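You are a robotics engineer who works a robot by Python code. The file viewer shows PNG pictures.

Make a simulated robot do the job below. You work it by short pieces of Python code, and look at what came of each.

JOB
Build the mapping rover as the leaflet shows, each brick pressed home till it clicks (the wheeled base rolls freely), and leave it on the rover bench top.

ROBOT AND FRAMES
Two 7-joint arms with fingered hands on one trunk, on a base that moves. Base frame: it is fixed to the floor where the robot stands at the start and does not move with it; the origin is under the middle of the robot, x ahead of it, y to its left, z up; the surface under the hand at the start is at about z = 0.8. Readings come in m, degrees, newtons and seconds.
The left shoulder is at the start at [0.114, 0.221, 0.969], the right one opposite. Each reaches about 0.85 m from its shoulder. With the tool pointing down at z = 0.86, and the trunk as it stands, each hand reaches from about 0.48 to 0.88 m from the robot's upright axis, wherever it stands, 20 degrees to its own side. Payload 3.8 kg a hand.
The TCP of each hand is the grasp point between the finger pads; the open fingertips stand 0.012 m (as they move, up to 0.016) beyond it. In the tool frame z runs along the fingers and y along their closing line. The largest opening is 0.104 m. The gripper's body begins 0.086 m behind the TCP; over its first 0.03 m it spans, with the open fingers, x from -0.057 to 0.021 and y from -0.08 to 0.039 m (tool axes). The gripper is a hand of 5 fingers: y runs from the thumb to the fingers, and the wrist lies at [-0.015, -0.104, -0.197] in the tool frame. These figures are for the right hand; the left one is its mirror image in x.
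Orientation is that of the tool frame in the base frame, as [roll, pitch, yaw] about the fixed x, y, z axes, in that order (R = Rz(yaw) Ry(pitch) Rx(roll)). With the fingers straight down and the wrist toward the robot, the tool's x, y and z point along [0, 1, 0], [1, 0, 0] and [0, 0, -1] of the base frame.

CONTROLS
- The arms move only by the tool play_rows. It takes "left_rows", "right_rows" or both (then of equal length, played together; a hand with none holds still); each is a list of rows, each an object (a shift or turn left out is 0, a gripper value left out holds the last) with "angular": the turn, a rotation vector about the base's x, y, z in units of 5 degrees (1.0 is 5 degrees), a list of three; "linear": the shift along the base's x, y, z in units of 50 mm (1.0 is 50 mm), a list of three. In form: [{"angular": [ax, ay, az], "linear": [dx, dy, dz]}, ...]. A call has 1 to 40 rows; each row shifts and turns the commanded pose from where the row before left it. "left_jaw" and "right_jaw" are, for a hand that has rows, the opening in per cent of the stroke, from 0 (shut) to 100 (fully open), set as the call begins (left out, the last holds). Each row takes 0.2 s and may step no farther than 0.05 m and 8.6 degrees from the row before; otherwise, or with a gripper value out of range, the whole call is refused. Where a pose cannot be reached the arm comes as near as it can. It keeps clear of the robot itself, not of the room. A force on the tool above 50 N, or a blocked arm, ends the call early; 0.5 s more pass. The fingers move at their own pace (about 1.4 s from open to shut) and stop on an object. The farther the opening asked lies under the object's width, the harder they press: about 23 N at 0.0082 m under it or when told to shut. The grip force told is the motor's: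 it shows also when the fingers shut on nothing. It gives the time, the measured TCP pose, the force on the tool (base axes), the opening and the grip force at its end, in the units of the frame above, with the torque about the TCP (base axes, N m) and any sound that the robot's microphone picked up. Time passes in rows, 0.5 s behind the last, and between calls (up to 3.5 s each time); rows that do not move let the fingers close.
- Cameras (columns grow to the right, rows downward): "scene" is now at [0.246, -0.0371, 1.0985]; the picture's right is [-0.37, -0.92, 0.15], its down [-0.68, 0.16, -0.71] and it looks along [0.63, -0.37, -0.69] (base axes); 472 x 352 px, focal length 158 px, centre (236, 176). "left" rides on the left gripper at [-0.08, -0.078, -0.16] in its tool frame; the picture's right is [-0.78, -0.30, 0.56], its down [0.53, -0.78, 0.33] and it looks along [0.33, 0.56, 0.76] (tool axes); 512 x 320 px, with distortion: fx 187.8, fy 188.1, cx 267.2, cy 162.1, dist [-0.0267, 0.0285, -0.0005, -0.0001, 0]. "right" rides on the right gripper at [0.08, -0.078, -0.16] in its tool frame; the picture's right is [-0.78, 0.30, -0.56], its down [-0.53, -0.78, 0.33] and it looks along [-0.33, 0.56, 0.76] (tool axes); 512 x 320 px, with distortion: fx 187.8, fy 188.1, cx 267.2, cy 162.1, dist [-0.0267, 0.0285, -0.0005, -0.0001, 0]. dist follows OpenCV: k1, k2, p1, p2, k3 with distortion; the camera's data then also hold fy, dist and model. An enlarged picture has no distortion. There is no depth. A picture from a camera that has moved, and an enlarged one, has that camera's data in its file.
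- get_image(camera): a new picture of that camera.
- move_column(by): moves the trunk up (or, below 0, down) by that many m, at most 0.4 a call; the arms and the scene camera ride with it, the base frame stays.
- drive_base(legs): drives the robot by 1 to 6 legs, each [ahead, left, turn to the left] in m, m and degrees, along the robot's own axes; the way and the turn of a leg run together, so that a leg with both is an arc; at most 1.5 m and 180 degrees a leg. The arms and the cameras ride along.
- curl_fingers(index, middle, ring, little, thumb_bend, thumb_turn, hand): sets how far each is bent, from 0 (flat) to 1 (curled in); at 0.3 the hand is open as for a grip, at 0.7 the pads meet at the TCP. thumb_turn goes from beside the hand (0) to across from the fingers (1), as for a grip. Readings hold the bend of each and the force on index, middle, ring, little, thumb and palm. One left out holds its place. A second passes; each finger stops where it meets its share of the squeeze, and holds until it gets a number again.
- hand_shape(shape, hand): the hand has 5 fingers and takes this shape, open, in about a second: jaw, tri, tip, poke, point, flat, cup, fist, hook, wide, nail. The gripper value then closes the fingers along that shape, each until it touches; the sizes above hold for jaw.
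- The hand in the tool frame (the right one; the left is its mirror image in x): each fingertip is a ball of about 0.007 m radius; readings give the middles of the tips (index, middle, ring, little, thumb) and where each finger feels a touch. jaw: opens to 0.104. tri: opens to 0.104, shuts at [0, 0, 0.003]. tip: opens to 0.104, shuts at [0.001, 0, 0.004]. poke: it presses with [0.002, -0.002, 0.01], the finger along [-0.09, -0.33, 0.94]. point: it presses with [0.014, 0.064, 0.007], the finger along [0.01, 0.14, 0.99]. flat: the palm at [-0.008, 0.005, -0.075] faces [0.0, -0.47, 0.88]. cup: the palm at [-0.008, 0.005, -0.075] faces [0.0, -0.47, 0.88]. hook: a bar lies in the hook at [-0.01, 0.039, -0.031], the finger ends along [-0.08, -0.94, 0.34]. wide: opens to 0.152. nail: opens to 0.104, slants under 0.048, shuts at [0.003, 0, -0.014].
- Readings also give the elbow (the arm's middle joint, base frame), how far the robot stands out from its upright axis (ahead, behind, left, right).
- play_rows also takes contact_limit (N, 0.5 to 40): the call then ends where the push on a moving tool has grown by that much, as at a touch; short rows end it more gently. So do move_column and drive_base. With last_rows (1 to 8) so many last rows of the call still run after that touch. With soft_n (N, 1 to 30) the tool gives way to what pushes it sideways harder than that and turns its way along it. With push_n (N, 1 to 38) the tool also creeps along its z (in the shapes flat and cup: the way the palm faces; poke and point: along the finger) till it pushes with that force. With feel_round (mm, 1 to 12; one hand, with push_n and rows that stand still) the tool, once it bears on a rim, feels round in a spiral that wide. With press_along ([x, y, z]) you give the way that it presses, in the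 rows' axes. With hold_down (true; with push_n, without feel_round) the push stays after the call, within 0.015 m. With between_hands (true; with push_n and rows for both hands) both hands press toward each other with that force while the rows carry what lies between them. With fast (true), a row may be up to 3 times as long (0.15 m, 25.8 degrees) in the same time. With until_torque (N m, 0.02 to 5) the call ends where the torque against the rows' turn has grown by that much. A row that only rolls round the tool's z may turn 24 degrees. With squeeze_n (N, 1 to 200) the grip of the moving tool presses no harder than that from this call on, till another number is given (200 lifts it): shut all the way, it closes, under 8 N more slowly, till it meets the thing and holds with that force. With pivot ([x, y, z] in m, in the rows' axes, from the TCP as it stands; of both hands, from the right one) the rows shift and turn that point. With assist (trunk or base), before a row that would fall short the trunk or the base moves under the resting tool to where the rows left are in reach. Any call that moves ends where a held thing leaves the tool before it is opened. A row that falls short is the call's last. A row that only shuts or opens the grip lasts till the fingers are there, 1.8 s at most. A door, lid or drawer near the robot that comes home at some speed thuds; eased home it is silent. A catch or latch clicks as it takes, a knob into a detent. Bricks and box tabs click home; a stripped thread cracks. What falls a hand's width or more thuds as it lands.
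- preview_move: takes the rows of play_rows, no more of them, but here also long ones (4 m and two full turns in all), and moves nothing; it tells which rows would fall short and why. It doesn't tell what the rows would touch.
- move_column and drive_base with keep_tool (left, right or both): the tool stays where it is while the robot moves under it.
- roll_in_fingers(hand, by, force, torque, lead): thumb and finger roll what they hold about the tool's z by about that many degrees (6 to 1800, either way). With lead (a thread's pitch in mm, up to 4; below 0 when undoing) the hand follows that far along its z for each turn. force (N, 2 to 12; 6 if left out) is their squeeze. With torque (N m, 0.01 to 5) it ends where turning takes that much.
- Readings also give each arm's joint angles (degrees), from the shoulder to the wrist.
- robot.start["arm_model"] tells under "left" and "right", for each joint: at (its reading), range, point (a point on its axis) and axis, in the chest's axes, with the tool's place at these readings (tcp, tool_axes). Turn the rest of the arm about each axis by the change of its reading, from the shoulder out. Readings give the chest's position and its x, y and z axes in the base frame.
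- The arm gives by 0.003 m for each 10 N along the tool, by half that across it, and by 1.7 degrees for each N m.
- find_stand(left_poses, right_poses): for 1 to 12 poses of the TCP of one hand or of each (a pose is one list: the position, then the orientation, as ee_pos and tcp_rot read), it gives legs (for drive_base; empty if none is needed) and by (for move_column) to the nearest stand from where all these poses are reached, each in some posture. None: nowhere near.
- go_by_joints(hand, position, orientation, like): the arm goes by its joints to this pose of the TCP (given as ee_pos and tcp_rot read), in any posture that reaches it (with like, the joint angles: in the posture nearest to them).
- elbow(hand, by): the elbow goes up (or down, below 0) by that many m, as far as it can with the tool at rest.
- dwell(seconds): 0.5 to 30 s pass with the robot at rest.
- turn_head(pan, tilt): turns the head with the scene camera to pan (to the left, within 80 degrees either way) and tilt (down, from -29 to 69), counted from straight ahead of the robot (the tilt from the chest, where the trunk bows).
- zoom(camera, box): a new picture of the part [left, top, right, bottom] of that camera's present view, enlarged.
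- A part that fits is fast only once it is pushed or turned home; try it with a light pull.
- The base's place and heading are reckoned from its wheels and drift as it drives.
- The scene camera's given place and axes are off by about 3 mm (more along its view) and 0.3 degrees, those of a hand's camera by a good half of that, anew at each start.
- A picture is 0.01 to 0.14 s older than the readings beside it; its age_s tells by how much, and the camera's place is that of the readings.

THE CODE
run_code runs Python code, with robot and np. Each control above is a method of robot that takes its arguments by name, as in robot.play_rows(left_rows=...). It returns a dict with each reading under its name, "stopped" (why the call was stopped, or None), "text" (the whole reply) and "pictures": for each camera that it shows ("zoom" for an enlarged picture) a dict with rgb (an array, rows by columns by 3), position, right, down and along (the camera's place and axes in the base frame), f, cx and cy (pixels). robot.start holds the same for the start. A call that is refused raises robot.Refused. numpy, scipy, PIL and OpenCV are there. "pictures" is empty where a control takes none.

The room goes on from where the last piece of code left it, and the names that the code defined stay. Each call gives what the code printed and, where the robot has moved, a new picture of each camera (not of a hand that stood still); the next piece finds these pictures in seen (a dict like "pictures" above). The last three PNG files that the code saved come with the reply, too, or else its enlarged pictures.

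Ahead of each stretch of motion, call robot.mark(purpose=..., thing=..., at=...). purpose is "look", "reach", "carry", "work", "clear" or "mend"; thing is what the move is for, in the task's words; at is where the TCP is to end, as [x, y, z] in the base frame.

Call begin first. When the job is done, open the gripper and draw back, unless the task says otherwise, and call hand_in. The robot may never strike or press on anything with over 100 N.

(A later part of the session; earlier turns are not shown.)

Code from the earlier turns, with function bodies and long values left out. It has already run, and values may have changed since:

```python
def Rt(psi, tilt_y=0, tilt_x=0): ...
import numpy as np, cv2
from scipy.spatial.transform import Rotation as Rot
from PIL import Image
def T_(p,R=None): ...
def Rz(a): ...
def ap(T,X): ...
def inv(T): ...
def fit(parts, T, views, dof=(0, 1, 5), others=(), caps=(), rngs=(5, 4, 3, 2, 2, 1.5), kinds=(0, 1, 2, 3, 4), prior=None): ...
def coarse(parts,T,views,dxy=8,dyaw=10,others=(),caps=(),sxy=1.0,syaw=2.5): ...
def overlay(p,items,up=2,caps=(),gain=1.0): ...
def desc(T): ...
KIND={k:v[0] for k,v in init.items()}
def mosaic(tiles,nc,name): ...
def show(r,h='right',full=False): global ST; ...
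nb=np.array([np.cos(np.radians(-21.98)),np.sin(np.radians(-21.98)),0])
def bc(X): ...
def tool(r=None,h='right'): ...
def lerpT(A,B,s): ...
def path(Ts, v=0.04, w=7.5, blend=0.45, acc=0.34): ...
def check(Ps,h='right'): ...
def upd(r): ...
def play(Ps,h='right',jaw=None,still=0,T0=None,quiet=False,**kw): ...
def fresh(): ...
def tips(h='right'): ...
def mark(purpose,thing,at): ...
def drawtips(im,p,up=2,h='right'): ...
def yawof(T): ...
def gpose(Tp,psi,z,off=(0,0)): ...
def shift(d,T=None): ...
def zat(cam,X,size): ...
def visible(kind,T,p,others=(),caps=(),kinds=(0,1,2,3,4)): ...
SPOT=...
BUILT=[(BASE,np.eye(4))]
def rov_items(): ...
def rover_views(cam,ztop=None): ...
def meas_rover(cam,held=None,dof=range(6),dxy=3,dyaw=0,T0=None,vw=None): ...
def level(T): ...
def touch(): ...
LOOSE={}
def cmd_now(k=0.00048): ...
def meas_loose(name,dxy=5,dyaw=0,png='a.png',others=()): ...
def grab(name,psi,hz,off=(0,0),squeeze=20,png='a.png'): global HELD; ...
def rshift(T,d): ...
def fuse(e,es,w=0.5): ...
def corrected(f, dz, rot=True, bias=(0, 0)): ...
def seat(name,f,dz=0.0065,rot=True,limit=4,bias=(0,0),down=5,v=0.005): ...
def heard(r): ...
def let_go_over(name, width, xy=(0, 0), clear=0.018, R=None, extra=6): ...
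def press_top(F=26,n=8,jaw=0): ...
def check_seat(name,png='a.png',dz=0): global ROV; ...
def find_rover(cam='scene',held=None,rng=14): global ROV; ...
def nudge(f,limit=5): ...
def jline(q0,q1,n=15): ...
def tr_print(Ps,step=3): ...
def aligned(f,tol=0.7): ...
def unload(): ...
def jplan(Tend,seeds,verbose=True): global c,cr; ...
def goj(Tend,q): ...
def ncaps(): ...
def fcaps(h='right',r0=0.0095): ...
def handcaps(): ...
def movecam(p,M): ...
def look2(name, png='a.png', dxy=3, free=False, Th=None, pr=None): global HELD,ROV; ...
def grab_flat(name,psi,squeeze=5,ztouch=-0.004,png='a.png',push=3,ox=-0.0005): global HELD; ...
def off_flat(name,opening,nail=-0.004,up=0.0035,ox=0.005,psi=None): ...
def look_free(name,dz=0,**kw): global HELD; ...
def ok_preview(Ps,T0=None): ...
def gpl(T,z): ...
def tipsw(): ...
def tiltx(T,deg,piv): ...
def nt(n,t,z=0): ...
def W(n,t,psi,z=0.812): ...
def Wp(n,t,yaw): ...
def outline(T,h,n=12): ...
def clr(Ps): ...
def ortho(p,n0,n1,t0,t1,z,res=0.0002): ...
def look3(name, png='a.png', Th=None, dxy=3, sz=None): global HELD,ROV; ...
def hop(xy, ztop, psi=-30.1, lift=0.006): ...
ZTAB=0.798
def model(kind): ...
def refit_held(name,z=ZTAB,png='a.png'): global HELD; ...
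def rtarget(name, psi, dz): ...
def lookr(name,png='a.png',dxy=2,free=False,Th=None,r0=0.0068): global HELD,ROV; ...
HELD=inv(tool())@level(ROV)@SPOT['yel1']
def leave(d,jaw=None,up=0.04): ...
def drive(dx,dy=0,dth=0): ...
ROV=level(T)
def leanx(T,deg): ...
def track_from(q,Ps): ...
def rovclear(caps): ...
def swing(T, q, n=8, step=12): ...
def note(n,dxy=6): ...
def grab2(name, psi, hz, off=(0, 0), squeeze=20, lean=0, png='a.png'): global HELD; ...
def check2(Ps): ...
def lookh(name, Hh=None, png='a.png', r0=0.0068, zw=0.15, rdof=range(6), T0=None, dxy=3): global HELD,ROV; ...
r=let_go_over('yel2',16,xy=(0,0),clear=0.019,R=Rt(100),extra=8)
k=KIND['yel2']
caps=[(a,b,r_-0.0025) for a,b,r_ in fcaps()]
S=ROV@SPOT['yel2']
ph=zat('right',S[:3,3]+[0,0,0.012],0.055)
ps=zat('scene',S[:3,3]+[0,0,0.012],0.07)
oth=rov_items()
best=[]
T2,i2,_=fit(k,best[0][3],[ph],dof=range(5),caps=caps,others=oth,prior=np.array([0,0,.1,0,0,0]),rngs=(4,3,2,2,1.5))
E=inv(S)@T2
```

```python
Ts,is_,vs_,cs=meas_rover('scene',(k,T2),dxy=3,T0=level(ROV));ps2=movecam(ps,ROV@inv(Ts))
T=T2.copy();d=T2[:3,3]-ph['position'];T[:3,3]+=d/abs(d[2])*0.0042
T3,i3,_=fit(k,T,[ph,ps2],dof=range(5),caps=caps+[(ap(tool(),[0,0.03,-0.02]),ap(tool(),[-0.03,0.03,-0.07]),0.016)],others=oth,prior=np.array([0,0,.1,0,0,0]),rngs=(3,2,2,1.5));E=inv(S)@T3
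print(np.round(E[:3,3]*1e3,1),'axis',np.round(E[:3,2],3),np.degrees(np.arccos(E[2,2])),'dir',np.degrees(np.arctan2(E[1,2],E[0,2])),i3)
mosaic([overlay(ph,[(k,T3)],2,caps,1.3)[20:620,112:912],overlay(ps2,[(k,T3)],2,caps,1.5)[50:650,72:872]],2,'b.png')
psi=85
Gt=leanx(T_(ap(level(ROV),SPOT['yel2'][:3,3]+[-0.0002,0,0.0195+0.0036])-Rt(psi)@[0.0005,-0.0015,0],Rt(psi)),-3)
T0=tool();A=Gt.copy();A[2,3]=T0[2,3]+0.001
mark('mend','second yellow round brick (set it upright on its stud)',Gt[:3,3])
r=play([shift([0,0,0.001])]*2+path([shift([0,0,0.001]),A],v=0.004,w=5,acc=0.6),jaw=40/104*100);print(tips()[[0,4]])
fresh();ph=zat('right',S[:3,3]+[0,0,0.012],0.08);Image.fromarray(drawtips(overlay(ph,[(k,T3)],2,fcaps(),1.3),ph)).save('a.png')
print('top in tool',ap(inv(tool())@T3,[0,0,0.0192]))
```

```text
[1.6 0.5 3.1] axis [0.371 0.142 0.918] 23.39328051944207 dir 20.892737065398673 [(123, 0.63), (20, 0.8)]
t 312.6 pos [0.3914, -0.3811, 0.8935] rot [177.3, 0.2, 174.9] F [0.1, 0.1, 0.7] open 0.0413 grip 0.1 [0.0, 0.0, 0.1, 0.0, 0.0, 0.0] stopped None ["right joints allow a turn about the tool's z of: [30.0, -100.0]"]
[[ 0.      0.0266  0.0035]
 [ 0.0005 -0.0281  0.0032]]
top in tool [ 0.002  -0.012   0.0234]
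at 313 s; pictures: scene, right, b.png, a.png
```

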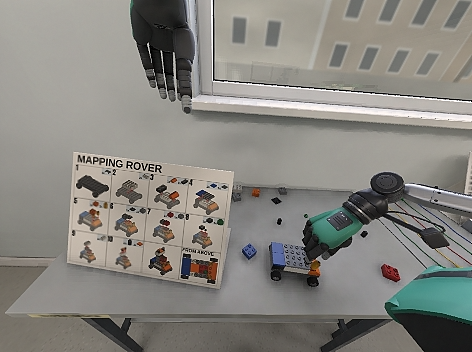

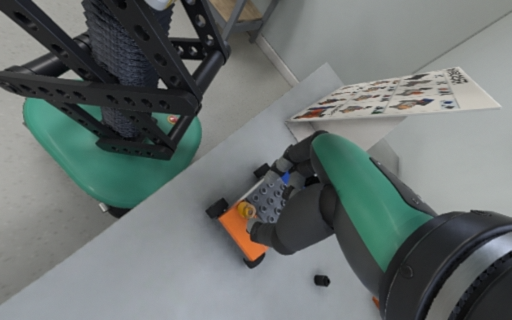

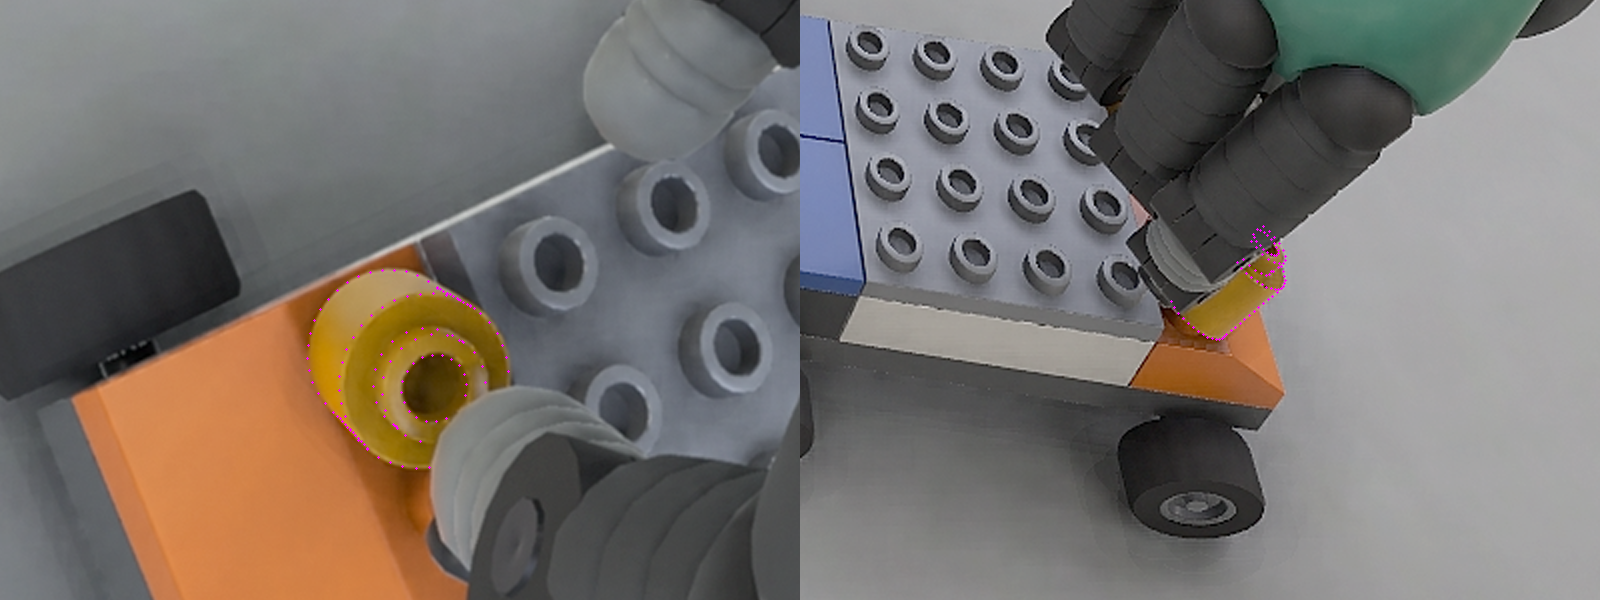

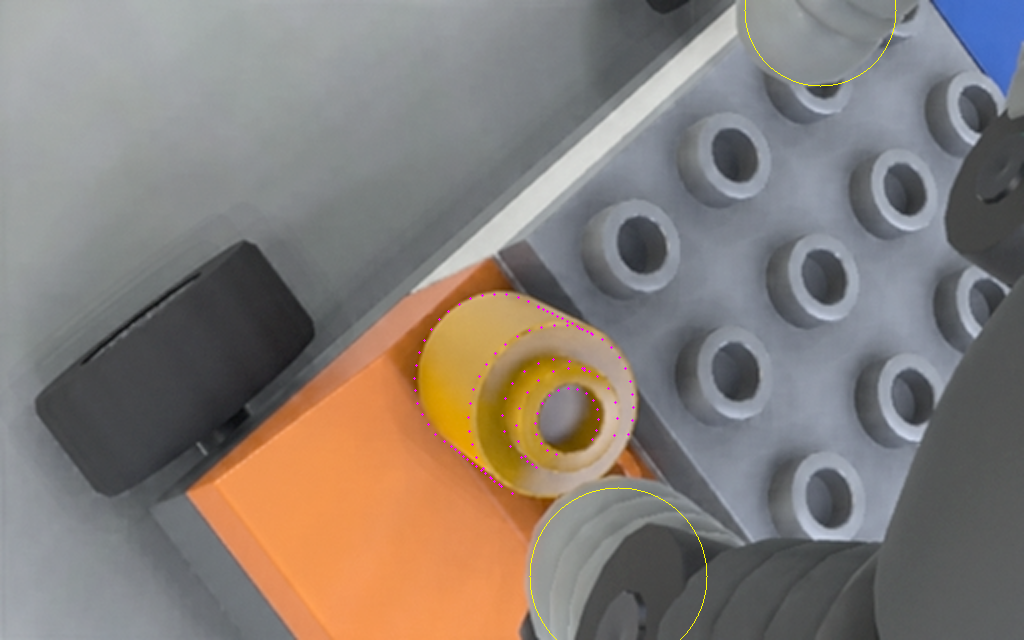

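```python
print('base in tool',ap(inv(tool())@T3,[0,0,0]),'stud',ap(inv(tool())@S,[0,0,0.0043]))
Gt=Gt@T_([0.0006,0,0])
r=play(path([tool(),Gt],v=0.005,acc=0.5),contact_limit=2)
if not r['stopped']:
    d=Gt[:3,3]-tool()[:3,3];print('off by',np.round(d*1e3,1))
    r=play([shift(d*0.8)],jaw=0,squeeze_n=4,still=6);touch();print(tips()[[0,4]])
e=lookr('yel2',Th=ROV@SPOT['yel2']@T_([0.0005,0,0.0035]),free=True)
```

```text
base in tool [ 0.0016 -0.0052  0.0414] stud [ 0.0014 -0.0035  0.0403]
t 314.3 pos [0.3889, -0.3815, 0.8711] rot [176.7, 0.2, 175.4] F [-0.8, -0.1, 0.0] open 0.0413 grip 0.1 [0.0, 0.0, 0.1, 0.0, 0.0, 0.1] stopped None ["right joints allow a turn about the tool's z of: [40.0, -110.0]"]
off by [1.1 0.5 0.7]
t 316.2 pos [0.3916, -0.38, 0.8723] rot [176.7, 0.2, 175.4] F [-0.4, -0.9, 0.6] open 0.0141 grip 2.8 [3.1, 0.0, 0.0, 0.0, 2.9, 0.1] stopped None ["right joints allow a turn about the tool's z of: [40.0, -110.0]"]
['right_mean force: [-0.36, 0.32, 0.63]', 'right_torque: [0.01, 0.02, 0.0]', 'right_touch: [[0.0004, 0.0067, 0.0035], -, -, -, [-0.0004, -0.0094, 0.0018]]']
[[ 0.0002  0.0114  0.0039]
 [ 0.0003 -0.017   0.0029]]
held [-0.0005 -0.0021 0.0211] rpy[179.70 1.48 -65.29] slid [  1.6  -4.4 -20.4] | rover [0.4346 -0.3562 0.8293] rpy[-0.13 -0.08 -119.29] [(354, 0.45), (528, 0.58)] [(1855, 0.78)] scene-hand [-0.8 -1.8  0.4]
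err [ 2.39 -0.96  2.56 -1.37  1.69  0.  ] [(117, 0.33), (77, 0.32)]
at 316 s; pictures: scene, right, a.png
```

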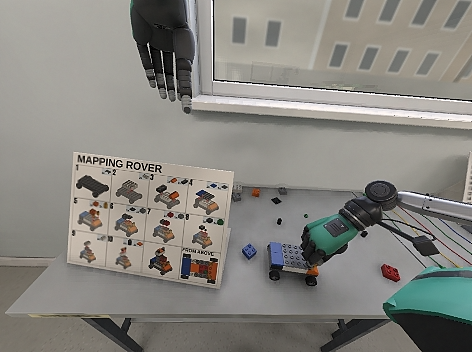

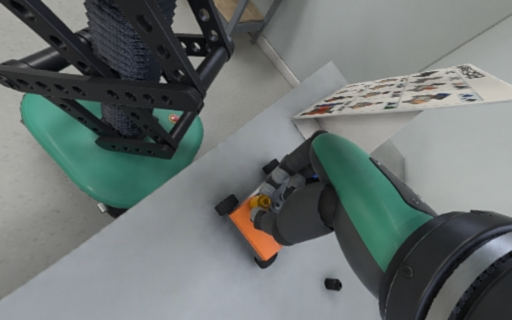

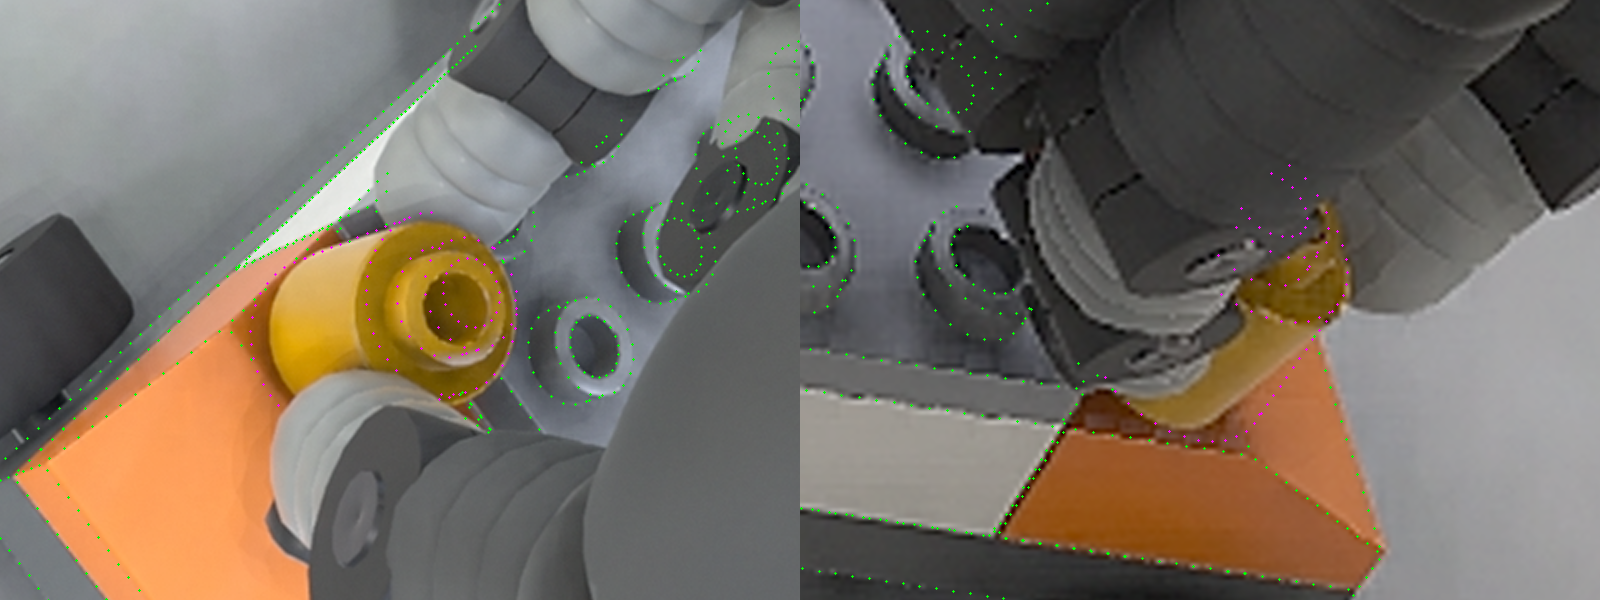

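```python
def lookw(name,rx0,ry0,z0=0.003,rng=12,png='a.png',zw=0.1):
    global HELD,ROV
    fresh();k=KIND[name];caps=[(a,b,r_-0.0025) for a,b,r_ in fcaps()]
    Th=ROV@SPOT[name]
    Ts,is_,vs_,cs=meas_rover('scene',(k,Th),dxy=3,T0=level(ROV))
    vw=rover_views('right')+[zat('right',Th[:3,3],0.08)]
    Tr=coarse(BUILT,Ts,vw,3,0,[(k,Th)],fcaps())[0];Tr,ir,_=fit(BUILT,Tr,vw,dof=range(6),others=[(k,Th)],caps=fcaps(),rngs=(4,3,2,1.5),prior=np.array([0,0,.1,.2,.2,0]))
    ROV=Tr;S=ROV@SPOT[name];oth=rov_items()
    ph=zat('right',S[:3,3]+[0,0,0.012],0.055);ps=movecam(zat('scene',S[:3,3]+[0,0,0.012],0.07),Tr@inv(Ts));best=[]
    for rx in np.arange(rx0-rng,rx0+rng+1,4):
        for ry in np.arange(ry0-rng,ry0+rng+1,4):
            T,s=coarse(k,S@T_([0,0,z0],Rot.from_rotvec(np.radians([rx,ry,0])).as_matrix()),[ph],2.5,0,oth,caps,sxy=0.5);best.append((s,T))
    T=max(best,key=lambda x:x[0])[1]
    T,i1,_=fit(k,T,[ph],dof=(0,1,3,4),caps=caps,others=oth,rngs=(3,2,1.5))
    X,D,K=visible(k,T,ps,oth,caps);big=[(ap(tool(),[x,0.025,-0.025]),ap(tool(),[x,0.025,-0.08]),0.013) for x in(0,-0.012,-0.028)]
    T2,i2,_=fit(k,T,[ph,ps],dof=range(5),caps=caps+big,others=oth,prior=np.array([0,0,zw,0,0,0]),rngs=(3,2,2,1.5))
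    for T_i,i in((T,i1),(T2,i2)):
        E=inv(S)@T_i;print(np.round(E[:3,3]*1e3,2),'lean x,y',np.round(np.degrees(E[:2,2]),1),i)
    print('rover',desc(Tr),ir,'scene-hand',np.round((Ts[:3,3]-Tr[:3,3])*1e3,1));HELD=inv(tool())@T2;print('held',desc(HELD))
    mosaic([overlay(ph,[(k,T2)]+oth,2,caps,1.3)[20:620,112:912],overlay(ps,[(k,T2)]+oth,2,caps,1.5)[50:650,72:872]],2,png)
    return np.r_[E[:3,3]*1e3,-np.degrees(E[1,2]),np.degrees(E[0,2]),0]
e=lookw('yel2',-4,12)
```

```text
[-0.1  -0.32  3.  ] lean x,y [13.1 -0.3] [(116, 0.64)]
[-0.16 -0.31  2.9 ] lean x,y [13.1 -0.2] [(116, 0.66), (50, 0.72)]
rover [0.4346 -0.3562 0.8292] rpy[-0.15 -0.16 -119.30] [(345, 0.44), (537, 0.59), (422, 0.67)] scene-hand [-0.8 -1.7  0.5]
held [-0.0022 -0.0000 0.0208] rpy[-178.76 -9.92 -65.54]
at 316 s; pictures: a.png
```

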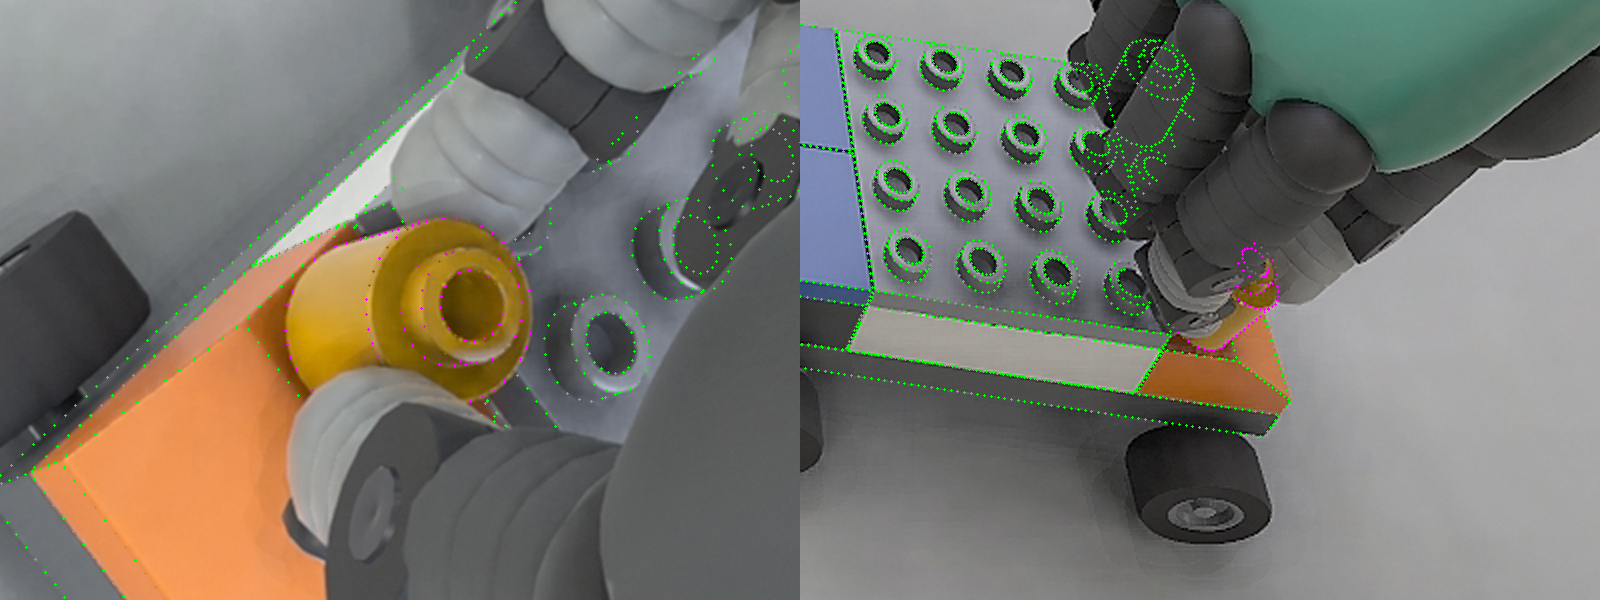

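```python
def about(f,frac,dpsi,dz):
    R=ROV[:3,:3];Th=tool()@HELD;c=Th[:3,3]
    dR=Rz(dpsi)@Rot.from_rotvec(-R@np.radians(f[3:]*frac)).as_matrix()
    return T_(c+R@np.r_[-f[:2]*1e-3,dz-f[2]*1e-3],dR)@T_(-c)@tool()
H=about(e,0.75,12,0.0033)
c0=(tool()@HELD)[:3,3];Ps=[]
for s in(0.1,0.27,0.5,0.73,0.9,1):
    T=lerpT(tool(),H,s);T[:3,3]+=c0+((H@HELD)[:3,3]-c0)*s-(T@HELD)[:3,3];Ps.append(T)
check(Ps)
r=play([tool()]+Ps,jaw=0,squeeze_n=12,contact_limit=5);touch();print(tips()[[0,4]])
E=inv(ROV@SPOT['yel2'])@tool()@HELD;print('by the arm',np.round(E[:3,3]*1e3,1),np.round(np.degrees(E[:2,2]),1))
e=lookw('yel2',0,4,z0=E[2,3],rng=8,zw=0.3)
```

```text
rows 6 leaflet 0.167 wall 0.290 elbow z>=1.15 joint margin 13 ik err 0.0000 end q [ 72. 109. -73. 131. 123. -73. -81.]
t 318.1 pos [0.3921, -0.3789, 0.8732] rot [-174.6, -4.0, -173.2] F [0.0, 0.7, 1.2] open 0.0146 grip 5.0 [5.1, 0.0, 0.0, 0.0, 4.9, 0.0] stopped None ["right joints allow a turn about the tool's z of: [40.0, -80.0]"]
['right_torque: [0.02, 0.02, 0.01]', 'right_touch: [[0.0014, 0.0063, 0.0045], -, -, -, [0.0014, -0.01, 0.0024]]']
[[ 0.0006  0.0098  0.0031]
 [ 0.0013 -0.0165  0.0038]]
by the arm [ 1.8 -0.2  3.7] [3.4 0.7]
[ 0.1  -0.29  3.75] lean x,y [3.1 1. ] [(110, 0.64)]
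[-0.01 -0.31  3.43] lean x,y [2.9 1.1] [(108, 0.62), (42, 0.71)]
rover [0.4333 -0.3577 0.8302] rpy[-0.08 0.02 -119.15] [(188, 0.46), (463, 0.65), (344, 0.7)] scene-hand [ 0.8  0.  -0.5]
held [-0.0017 -0.0001 0.0204] rpy[178.83 -9.67 -53.79]
at 318 s; pictures: scene, right, a.png
```

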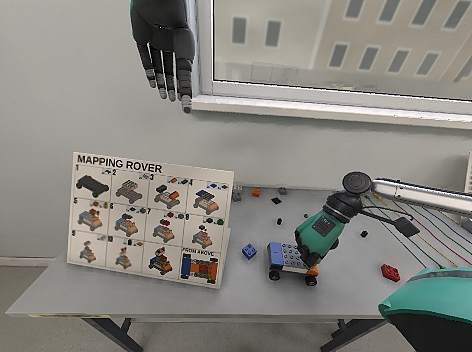

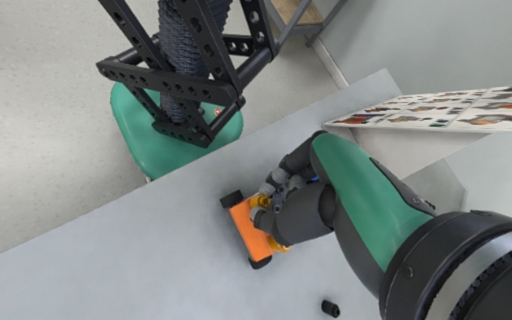

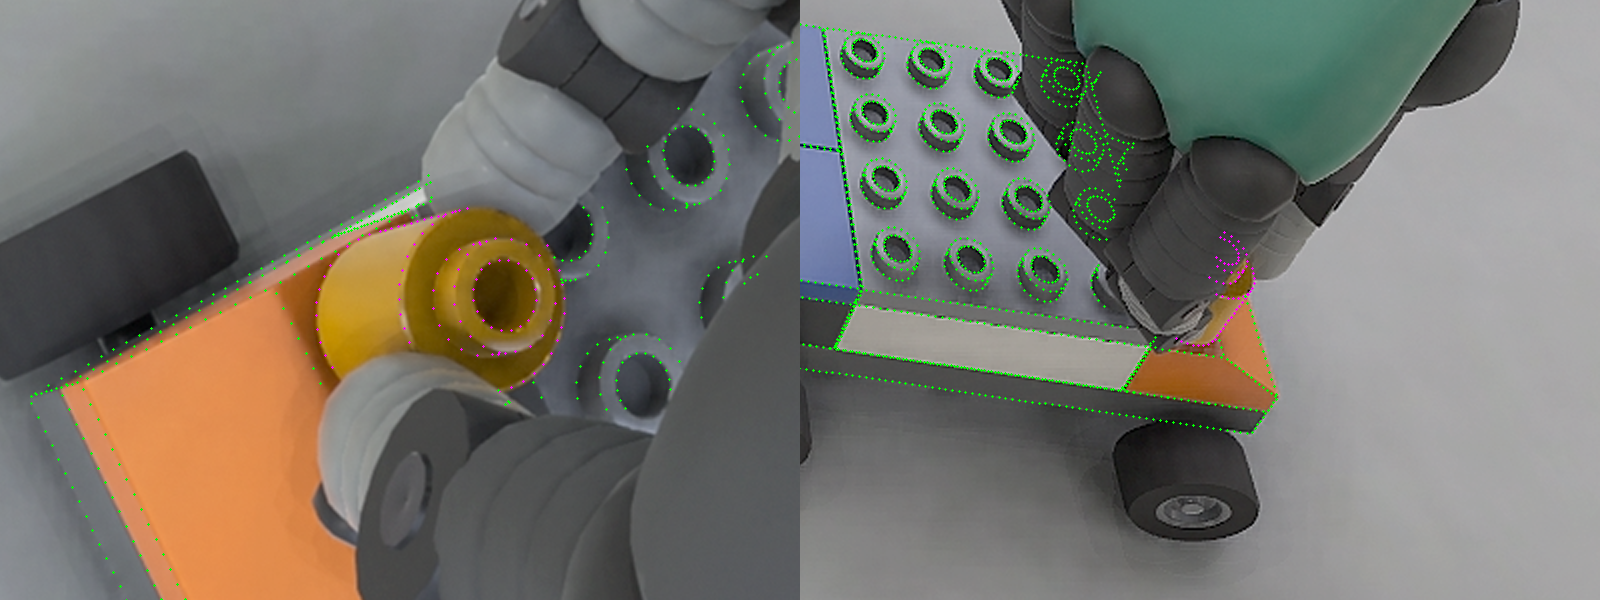

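```python
H=about(e*np.array([0,1,1,1,1,1]),0.85,3,0.0031)
mark('work','second yellow round brick (press it home)',H[:3,3]-[0,0,0.003])
r=play([lerpT(tool(),H,0.5),H],still=2,jaw=0,squeeze_n=15);touch()
r=play([],still=6,push_n=8,press_along=[0,0,-1]);touch();print(heard(r),tips()[[0,4]])
e=lookw('yel2',0,0,z0=0.001,rng=4,zw=0.05)
```

```text
t 319.4 pos [0.3924, -0.3779, 0.8722] rot [-171.8, -4.9, -170.5] F [-1.0, 1.2, 2.2] open 0.0111 grip 6.6 [7.7, 0.1, 0.0, 0.0, 7.2, 0.0] stopped None ["right joints allow a turn about the tool's z of: [40.0, -70.0]"]
['right_mean force: [-0.6, 0.63, 1.63]', 'right_torque: [0.02, -0.01, -0.04]', 'right_touch: [[0.0008, 0.0065, 0.0041], -, -, -, [-0.0001, -0.0099, 0.0022]]']
t 320.7 pos [0.3924, -0.3767, 0.8702] rot [-171.8, -4.8, -170.6] F [0.0, 0.7, 7.8] open 0.0115 grip 15.3 [18.7, 0.0, 0.0, 0.0, 13.8, 0.0] stopped None ["right joints allow a turn about the tool's z of: [40.0, -70.0]"]
['right_mean force: [-0.56, 0.18, 5.16]', 'right_torque: [0.01, 0.0, -0.03]', 'right_touch: [[-0.0005, 0.007, 0.0058], -, -, -, [0.0, -0.0107, 0.0025]]']
False [[ 0.0011  0.0088  0.0045]
 [-0.0005 -0.015   0.0024]]
[-0.26 -0.22  1.  ] lean x,y [-4.4 -0.4] [(100, 0.67)]
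[-0.2  -0.21  1.1 ] lean x,y [-4.4 -0.4] [(101, 0.67), (35, 0.4)]
rover [0.4333 -0.3577 0.8292] rpy[-0.06 -0.09 -119.10] [(202, 0.41), (486, 0.63), (329, 0.69)] scene-hand [ 0.2 -0.9  0.7]
held [-0.0015 -0.0010 0.0209] rpy[178.99 -4.86 -51.12]
at 321 s; pictures: scene, right, a.png
```

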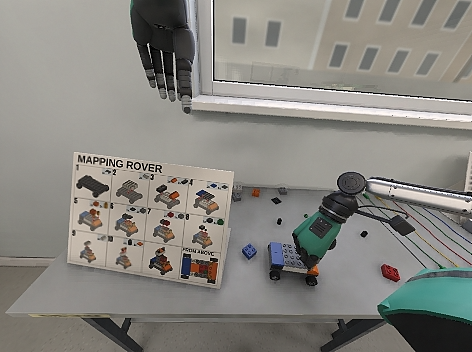

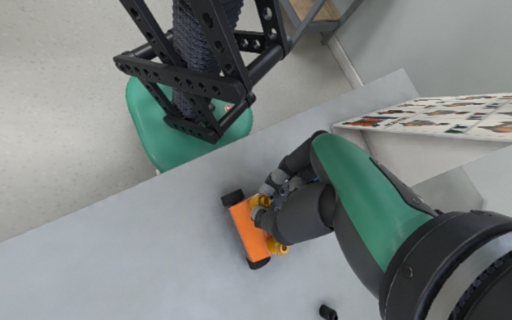

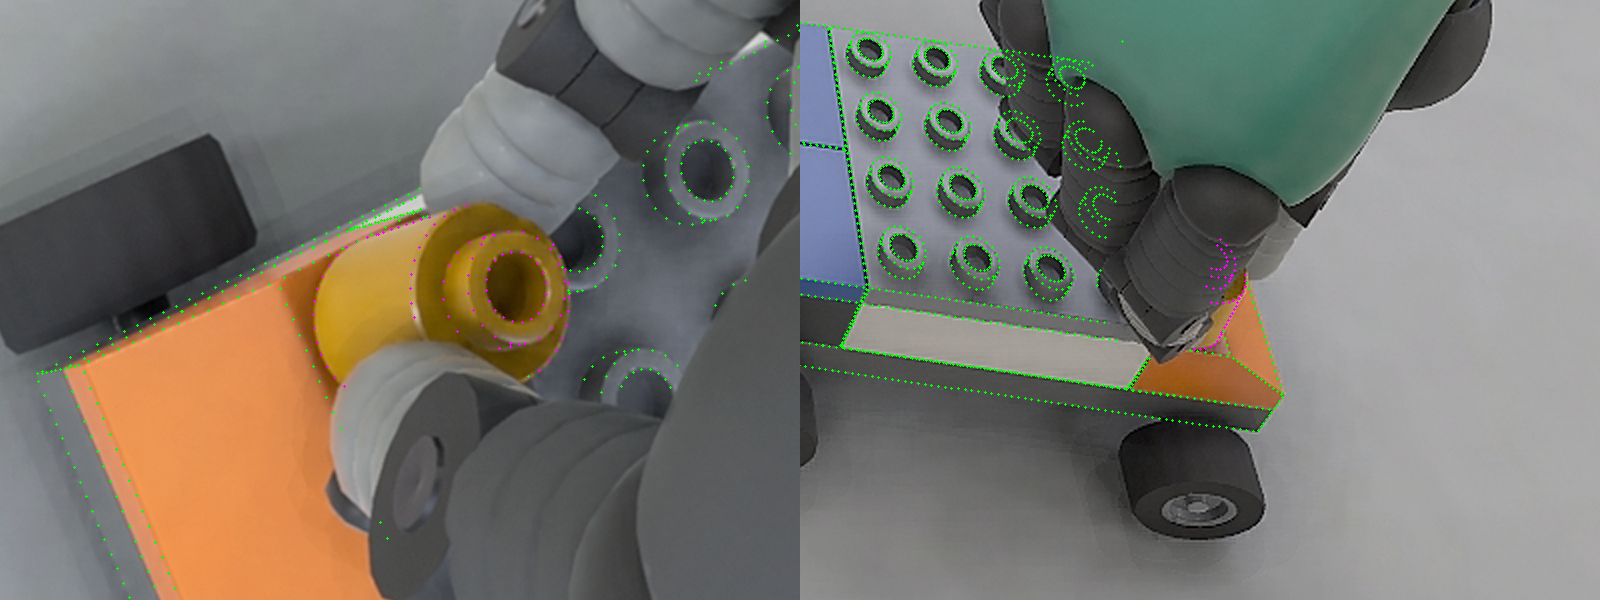

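```python
Tc=cmd_now();r=play(path([Tc,shift([0,0,-0.0002])],v=0.004,acc=0.7),T0=Tc)
r=let_go_over('yel2',16,xy=(-0.001,0),clear=0.019,R=Rt(80),extra=9)
e=lookw('yel2',0,-4,z0=0.001,rng=4,zw=0.05)
```

```text
t 321.6 pos [0.3917, -0.3784, 0.8718] rot [-171.8, -4.9, -170.5] F [0.0, 0.4, 0.2] open 0.0124 grip 6.9 [7.0, 0.1, 0.1, 0.0, 6.9, 0.0] stopped None ["right joints allow a turn about the tool's z of: [40.0, -70.0]"]
t 323.6 pos [0.3937, -0.3787, 0.8899] rot [179.9, 0.0, 170.3] F [0.3, 1.0, 0.7] open 0.0244 grip 0.1 [0.0, 0.1, 0.0, 0.0, 0.0, 0.0] stopped None ["right joints allow a turn about the tool's z of: [30.0, -100.0]"]
[-0.41 -0.09  1.  ] lean x,y [-4.3 -0.8] [(134, 0.63)]
[-0.05 -0.2   1.56] lean x,y [-4.4 -0.8] [(133, 0.66), (106, 0.75)]
rover [0.4325 -0.3581 0.8294] rpy[-0.14 -0.05 -118.79] [(731, 0.73), (771, 0.73), (607, 0.83)] scene-hand [ 1.1 -1.1  0.5]
held [0.0011 -0.0031 0.0397] rpy[-179.28 4.60 -70.85]
at 324 s; pictures: scene, right, a.png
```

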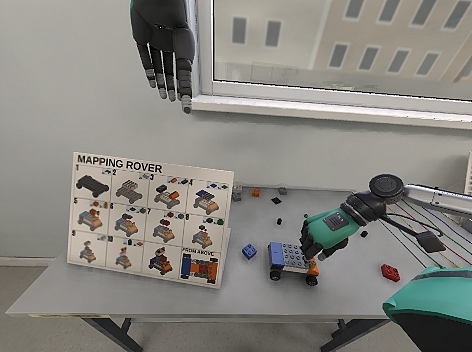

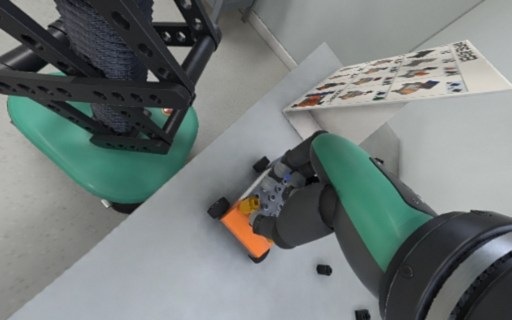

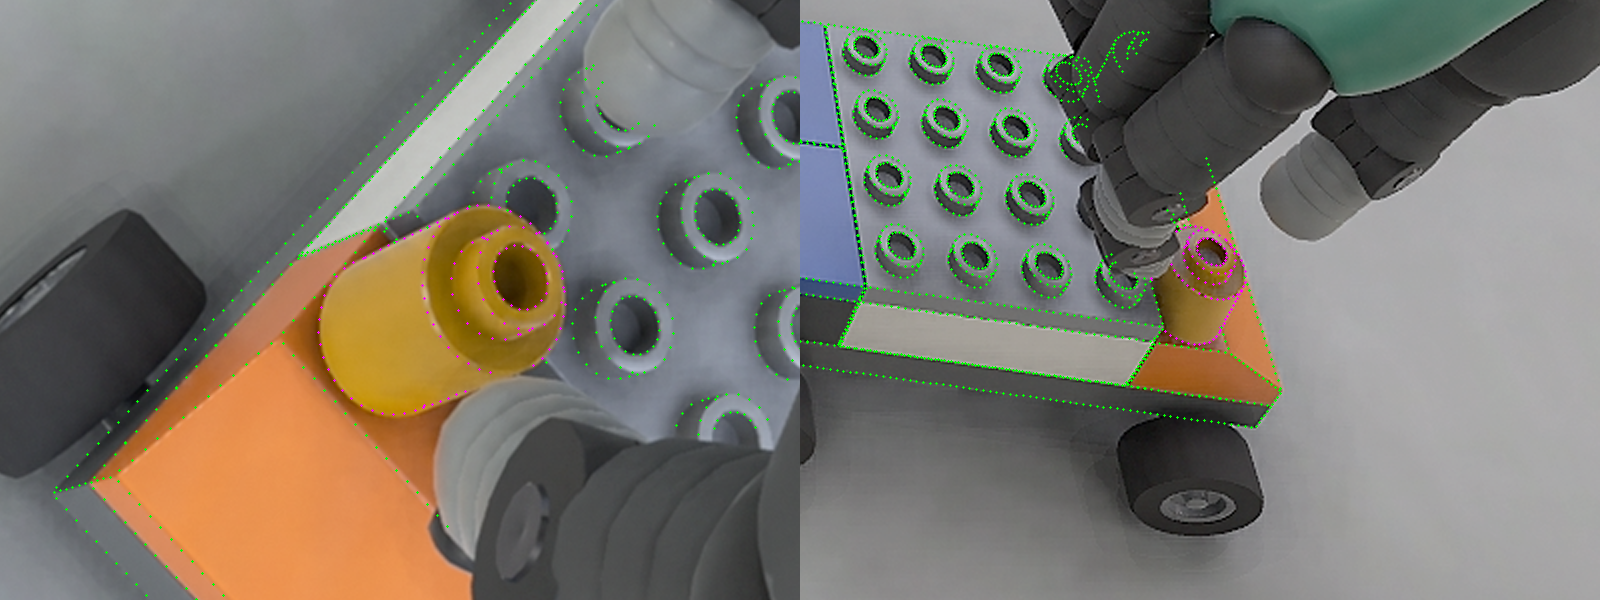

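```python
r=play([],still=6,jaw=0,squeeze_n=10,push_n=12);touch();print(heard(r))
e=lookw('yel2',0,0,z0=0.0,rng=4,zw=0.05)
```

```text
t 325.9 pos [0.3927, -0.3787, 0.8835] rot [180.0, 0.0, 170.3] F [-0.7, 0.3, 9.9] open 0.0 grip 10.1 [0.0, 0.0, 0.0, 0.0, 0.1, 0.0] stopped None ["right joints allow a turn about the tool's z of: [30.0, -110.0]", 'heard: click']
['right_mean force: [0.36, -0.12, 6.95]', 'right_torque: [-0.02, 0.03, -0.01]']
True
[ 0.06 -0.25 -0.  ] lean x,y [-0.5 -0.1] [(45, 0.82)]
[-0.06 -0.29  0.13] lean x,y [0.3 0.3] [(46, 0.78), (44, 0.68)]
rover [0.4337 -0.3565 0.8298] rpy[-0.25 -0.59 -118.96] [(549, 0.7), (565, 0.64), (383, 0.78)] scene-hand [ 1.2 -0.2  0.1]
held [-0.0007 -0.0008 0.0339] rpy[179.40 0.31 -70.74]
at 326 s; pictures: scene, right, a.png
```

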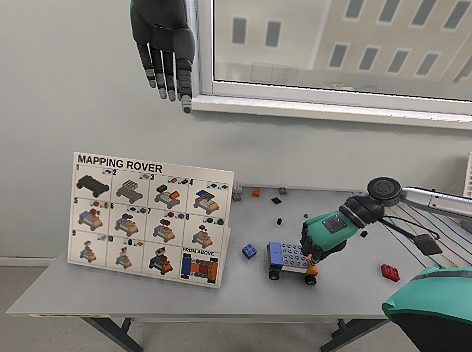

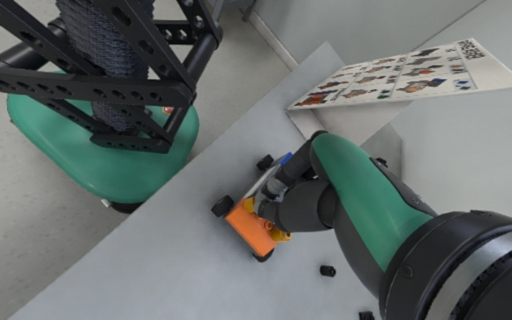

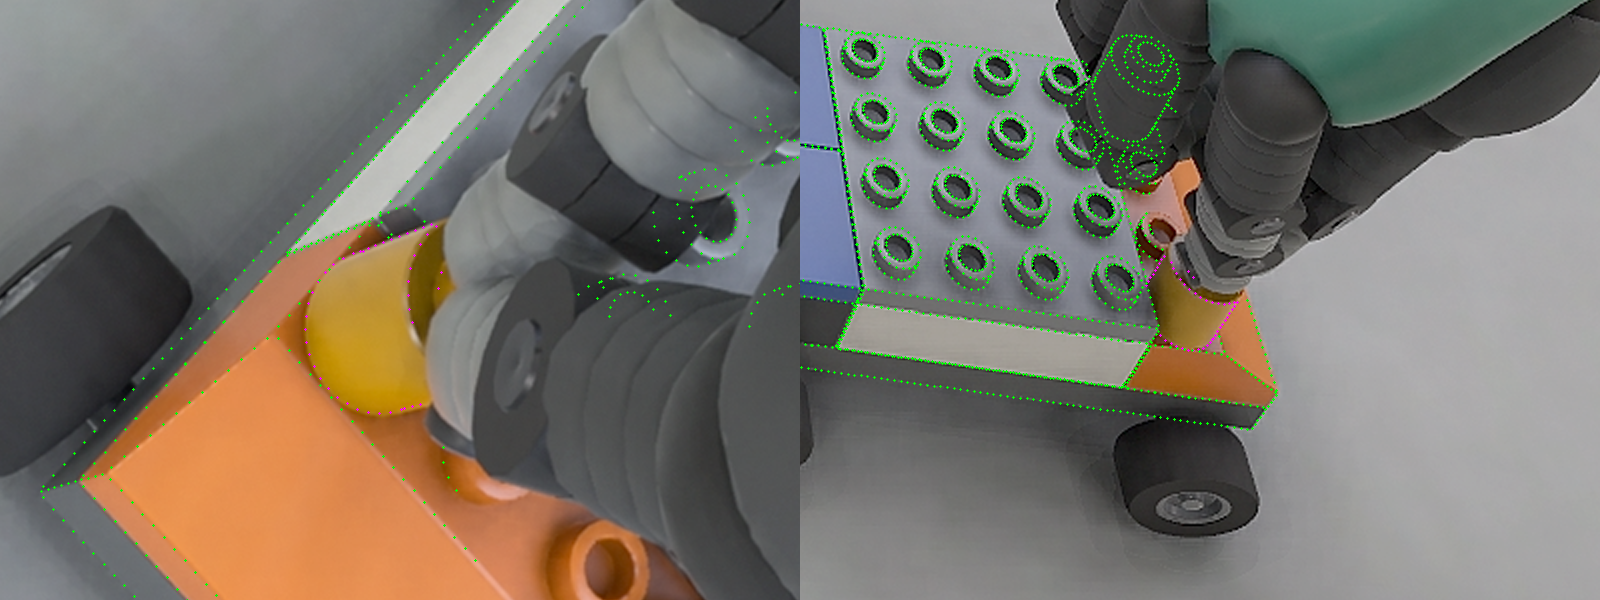

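```python
BUILT.append((KIND['yel2'],SPOT['yel2']))
mark('clear','second yellow round brick',tool()[:3,3]+[0.04,-0.01,0.05])
r=leave([0.04,-0.012,0.05],up=0.035)
r=robot.hand_shape(shape='tri',hand='right');show(r)
n='orange';psi=yawof(LOOSE[n]);Te=leanx(gpose(LOOSE[n],psi,ZTAB+0.052,(0,0)),-2);print(psi,bc(Te[:3,3]))
V=lerpT(tool(),Te,0.55);V[:3,3]=[0.62,-0.43,0.935]
Ps=path([tool(),V,shift(-nb*0.01+[0,0,0.04],Te),Te],v=0.03,w=7.5,blend=0.42,acc=0.22);check2(Ps);print(ok_preview(Ps+[shift([0,0,-0.032],Te)]));tr_print(Ps,4)
```

```text
t 328.4 pos [0.4326, -0.391, 0.9341] rot [180.0, -0.1, 170.3] F [0.4, -0.3, -0.1] open 0.0 grip 10.2 [0.0, 0.0, 0.1, 0.0, 0.0, 0.0] stopped None ["right joints allow a turn about the tool's z of: [40.0, -80.0]"]
t 329.4 pos [0.4327, -0.391, 0.9339] rot [-179.8, -0.1, 170.3] F [-0.2, 0.9, -0.4] open 0.098 grip 0.0 [0.0, 0.0, 0.0, 0.0, 0.0, 0.0] stopped None []
-36.587107820853745 [ 0.8539 -0.1099  0.85  ]
rows 21 leaflet 0.083 wall 0.033 elbow z>=1.03 joint margin 18 ik err 0.0000 end q [ 69.  56. -59.  89.  37. -78.  68.]
arm over rover 0.115 elbow end [ 0.35 -0.5   1.03]
True
   [ 0.4373 -0.392   0.9339] [ 75. 113. -67. 126. 132. -69. -72.] [ 0.1093 -0.5538  1.1633] 0.174
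   [ 0.4991 -0.4048  0.9343] [ 72. 109. -64. 122. 125. -58. -51.] [ 0.1318 -0.5596  1.1582] 0.167
   [ 0.5812 -0.4208  0.9334] [ 66.  99. -57. 117. 101. -50. -12.] [ 0.1755 -0.5663  1.1407] 0.17
   [ 0.6554 -0.4259  0.9212] [ 66.  84. -53. 112.  69. -60.  31.] [ 0.241  -0.5615  1.0976] 0.094
   [ 0.7222 -0.42    0.895 ] [ 69.  64. -56.  99.  44. -78.  60.] [ 0.3236 -0.5243  1.0511] 0.109
   [ 0.7507 -0.4215  0.85  ] [ 69.  56. -59.  89.  37. -78.  68.] [ 0.3514 -0.4999  1.0302] 0.108
at 329 s; pictures: scene, right
```

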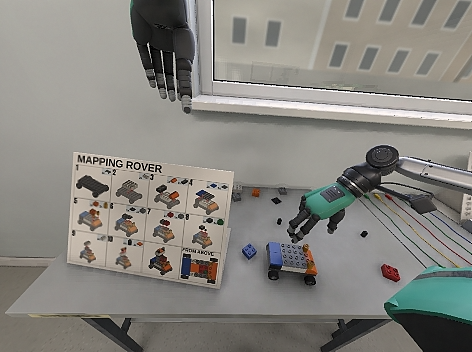

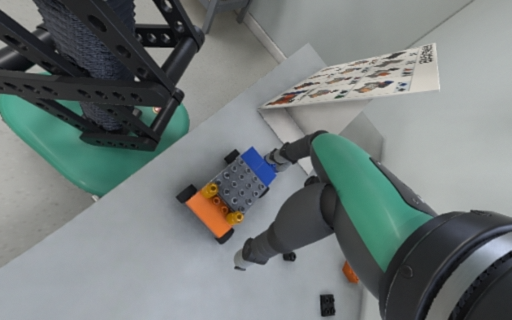

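```python
T,vw,caps=find_rover(rng=4);ROV=level(T)
mark('reach','orange 2x2 brick',LOOSE[n][:3,3]+[0,0,0.02])
r=play(Ps,jaw=42/104*100);print(tips()[[0,1,4]],ST['right_joint angles'])
def meas_loose(name,dxy=5,dyaw=0,png='a.png',others=()):
    fresh();k=KIND[name];caps=fcaps();T0=LOOSE[name].copy();T0[2,3]=ZTAB
    p=zat('right',T0[:3,3]+[0,0,0.01],0.11 if max(k[1:])>2 else 0.07)
    T=coarse(k,T0,[p],dxy,dyaw,others,caps)[0]
    T,i1,_=fit(k,T,[p],dof=(0,1) if k[1]==1 else (0,1,5),others=others,caps=caps)
    if k[1]>1 and k[0]!='tile':
        T6,i2,_=fit(k,T,[p],dof=(0,1,2,5),others=others,caps=caps,rngs=(3,2,1.5));print('free z',desc(T6),i2)
        T=level(lerpT(T,T6,0.6))
    print('fit',desc(T),i1,'moved',np.round((T[:3,3]-LOOSE[name][:3,3])*1e3,1),'in tool',desc(inv(tool())@T));LOOSE[name]=T
    if png: Image.fromarray(drawtips(overlay(p,[(k,T)],2,caps,1.3),p)).resize((768,480)).save(png)
    return T
T=meas_loose(n,dxy=6)
```

```text
rover scene [0.4359 -0.3552 0.8298] rpy[0.02 0.13 -118.84] [(2375, 0.82)] moved [-2.2  1.3  0.1]
t 334.0 pos [0.752, -0.4211, 0.8495] rot [177.9, 0.0, 53.3] F [0.1, -0.6, -0.3] open 0.0427 grip 0.1 [0.2, 0.1, 0.0, 0.1, 0.0, 0.0] stopped None ["right joints allow a turn about the tool's z of: [90.0, -120.0]"]
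[[ 0.0078  0.0278  0.0034]
 [-0.0089  0.0282  0.0039]
 [ 0.     -0.0283  0.0022]] [69.2, 55.5, -59.2, 89.2, 36.9, -77.9, 68.0]
free z [0.7518 -0.4237 0.7969] rpy[0.00 0.00 -36.56] [(325, 0.92)]
fit [0.7518 -0.4235 0.7973] rpy[0.00 0.00 -36.58] [(324, 0.81)] moved [ 1.  -1.9 -0.7] in tool [-0.0020 -0.0007 0.0522] rpy[-180.00 -2.10 89.88]
at 334 s; pictures: scene, right, a.png
```

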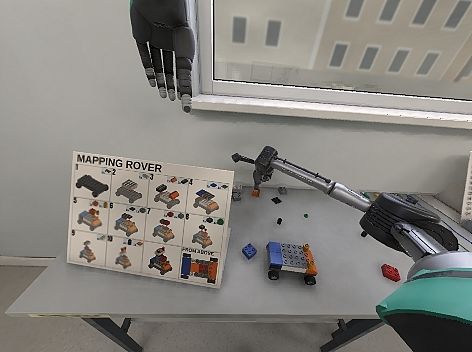

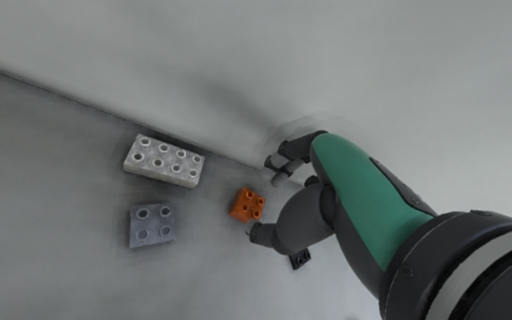

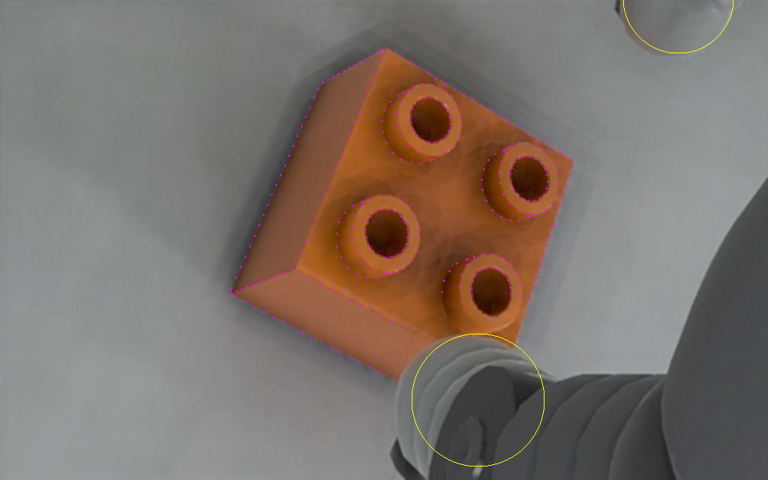

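```python
note('whiteB');note('greyA')
ok=grab2(n,yawof(LOOSE[n]),0.0192,off=(-0.0003,-0.0005),squeeze=20,lean=-2)
```

```text
whiteB [0.8092 -0.3433 0.7980] rpy[0.00 0.00 -112.07] [(637, 0.88)]
greyA [0.7523 -0.3265 0.7980] rpy[0.00 0.00 -4.04] [(383, 0.74)]
t 335.8 pos [0.7528, -0.4238, 0.8164] rot [177.9, 0.1, 53.3] F [0.0, -0.3, 0.4] open 0.0427 grip 0.1 [0.0, 0.1, 0.1, 0.0, 0.0, 0.0] stopped None ["right joints allow a turn about the tool's z of: [90.0, -110.0]"]
off by [-0.5  0.3  0.1]
t 337.1 pos [0.7529, -0.4237, 0.8168] rot [177.8, 0.0, 53.2] F [0.8, 0.1, 0.0] open 0.0277 grip 19.8 [8.7, 8.1, 0.0, 0.0, 16.7, 0.0] stopped None ["right joints allow a turn about the tool's z of: [90.0, -110.0]"]
['right_mean force: [-0.16, 0.08, 0.09]', 'right_torque: [0.01, -0.02, 0.01]', 'right_touch: [[0.0078, 0.0179, 0.0039], [-0.0078, 0.0166, 0.0027], -, -, [-0.0002, -0.0147, 0.0026]]']
[[ 0.0084  0.0207  0.004 ]
 [-0.0088  0.0203  0.0029]
 [ 0.     -0.0194  0.0032]]
in tool [-0.0008 0.0001 0.0195] rpy[179.51 -3.03 90.21] [(288, 0.8)]
at 337 s; pictures: scene, right, a.png
```

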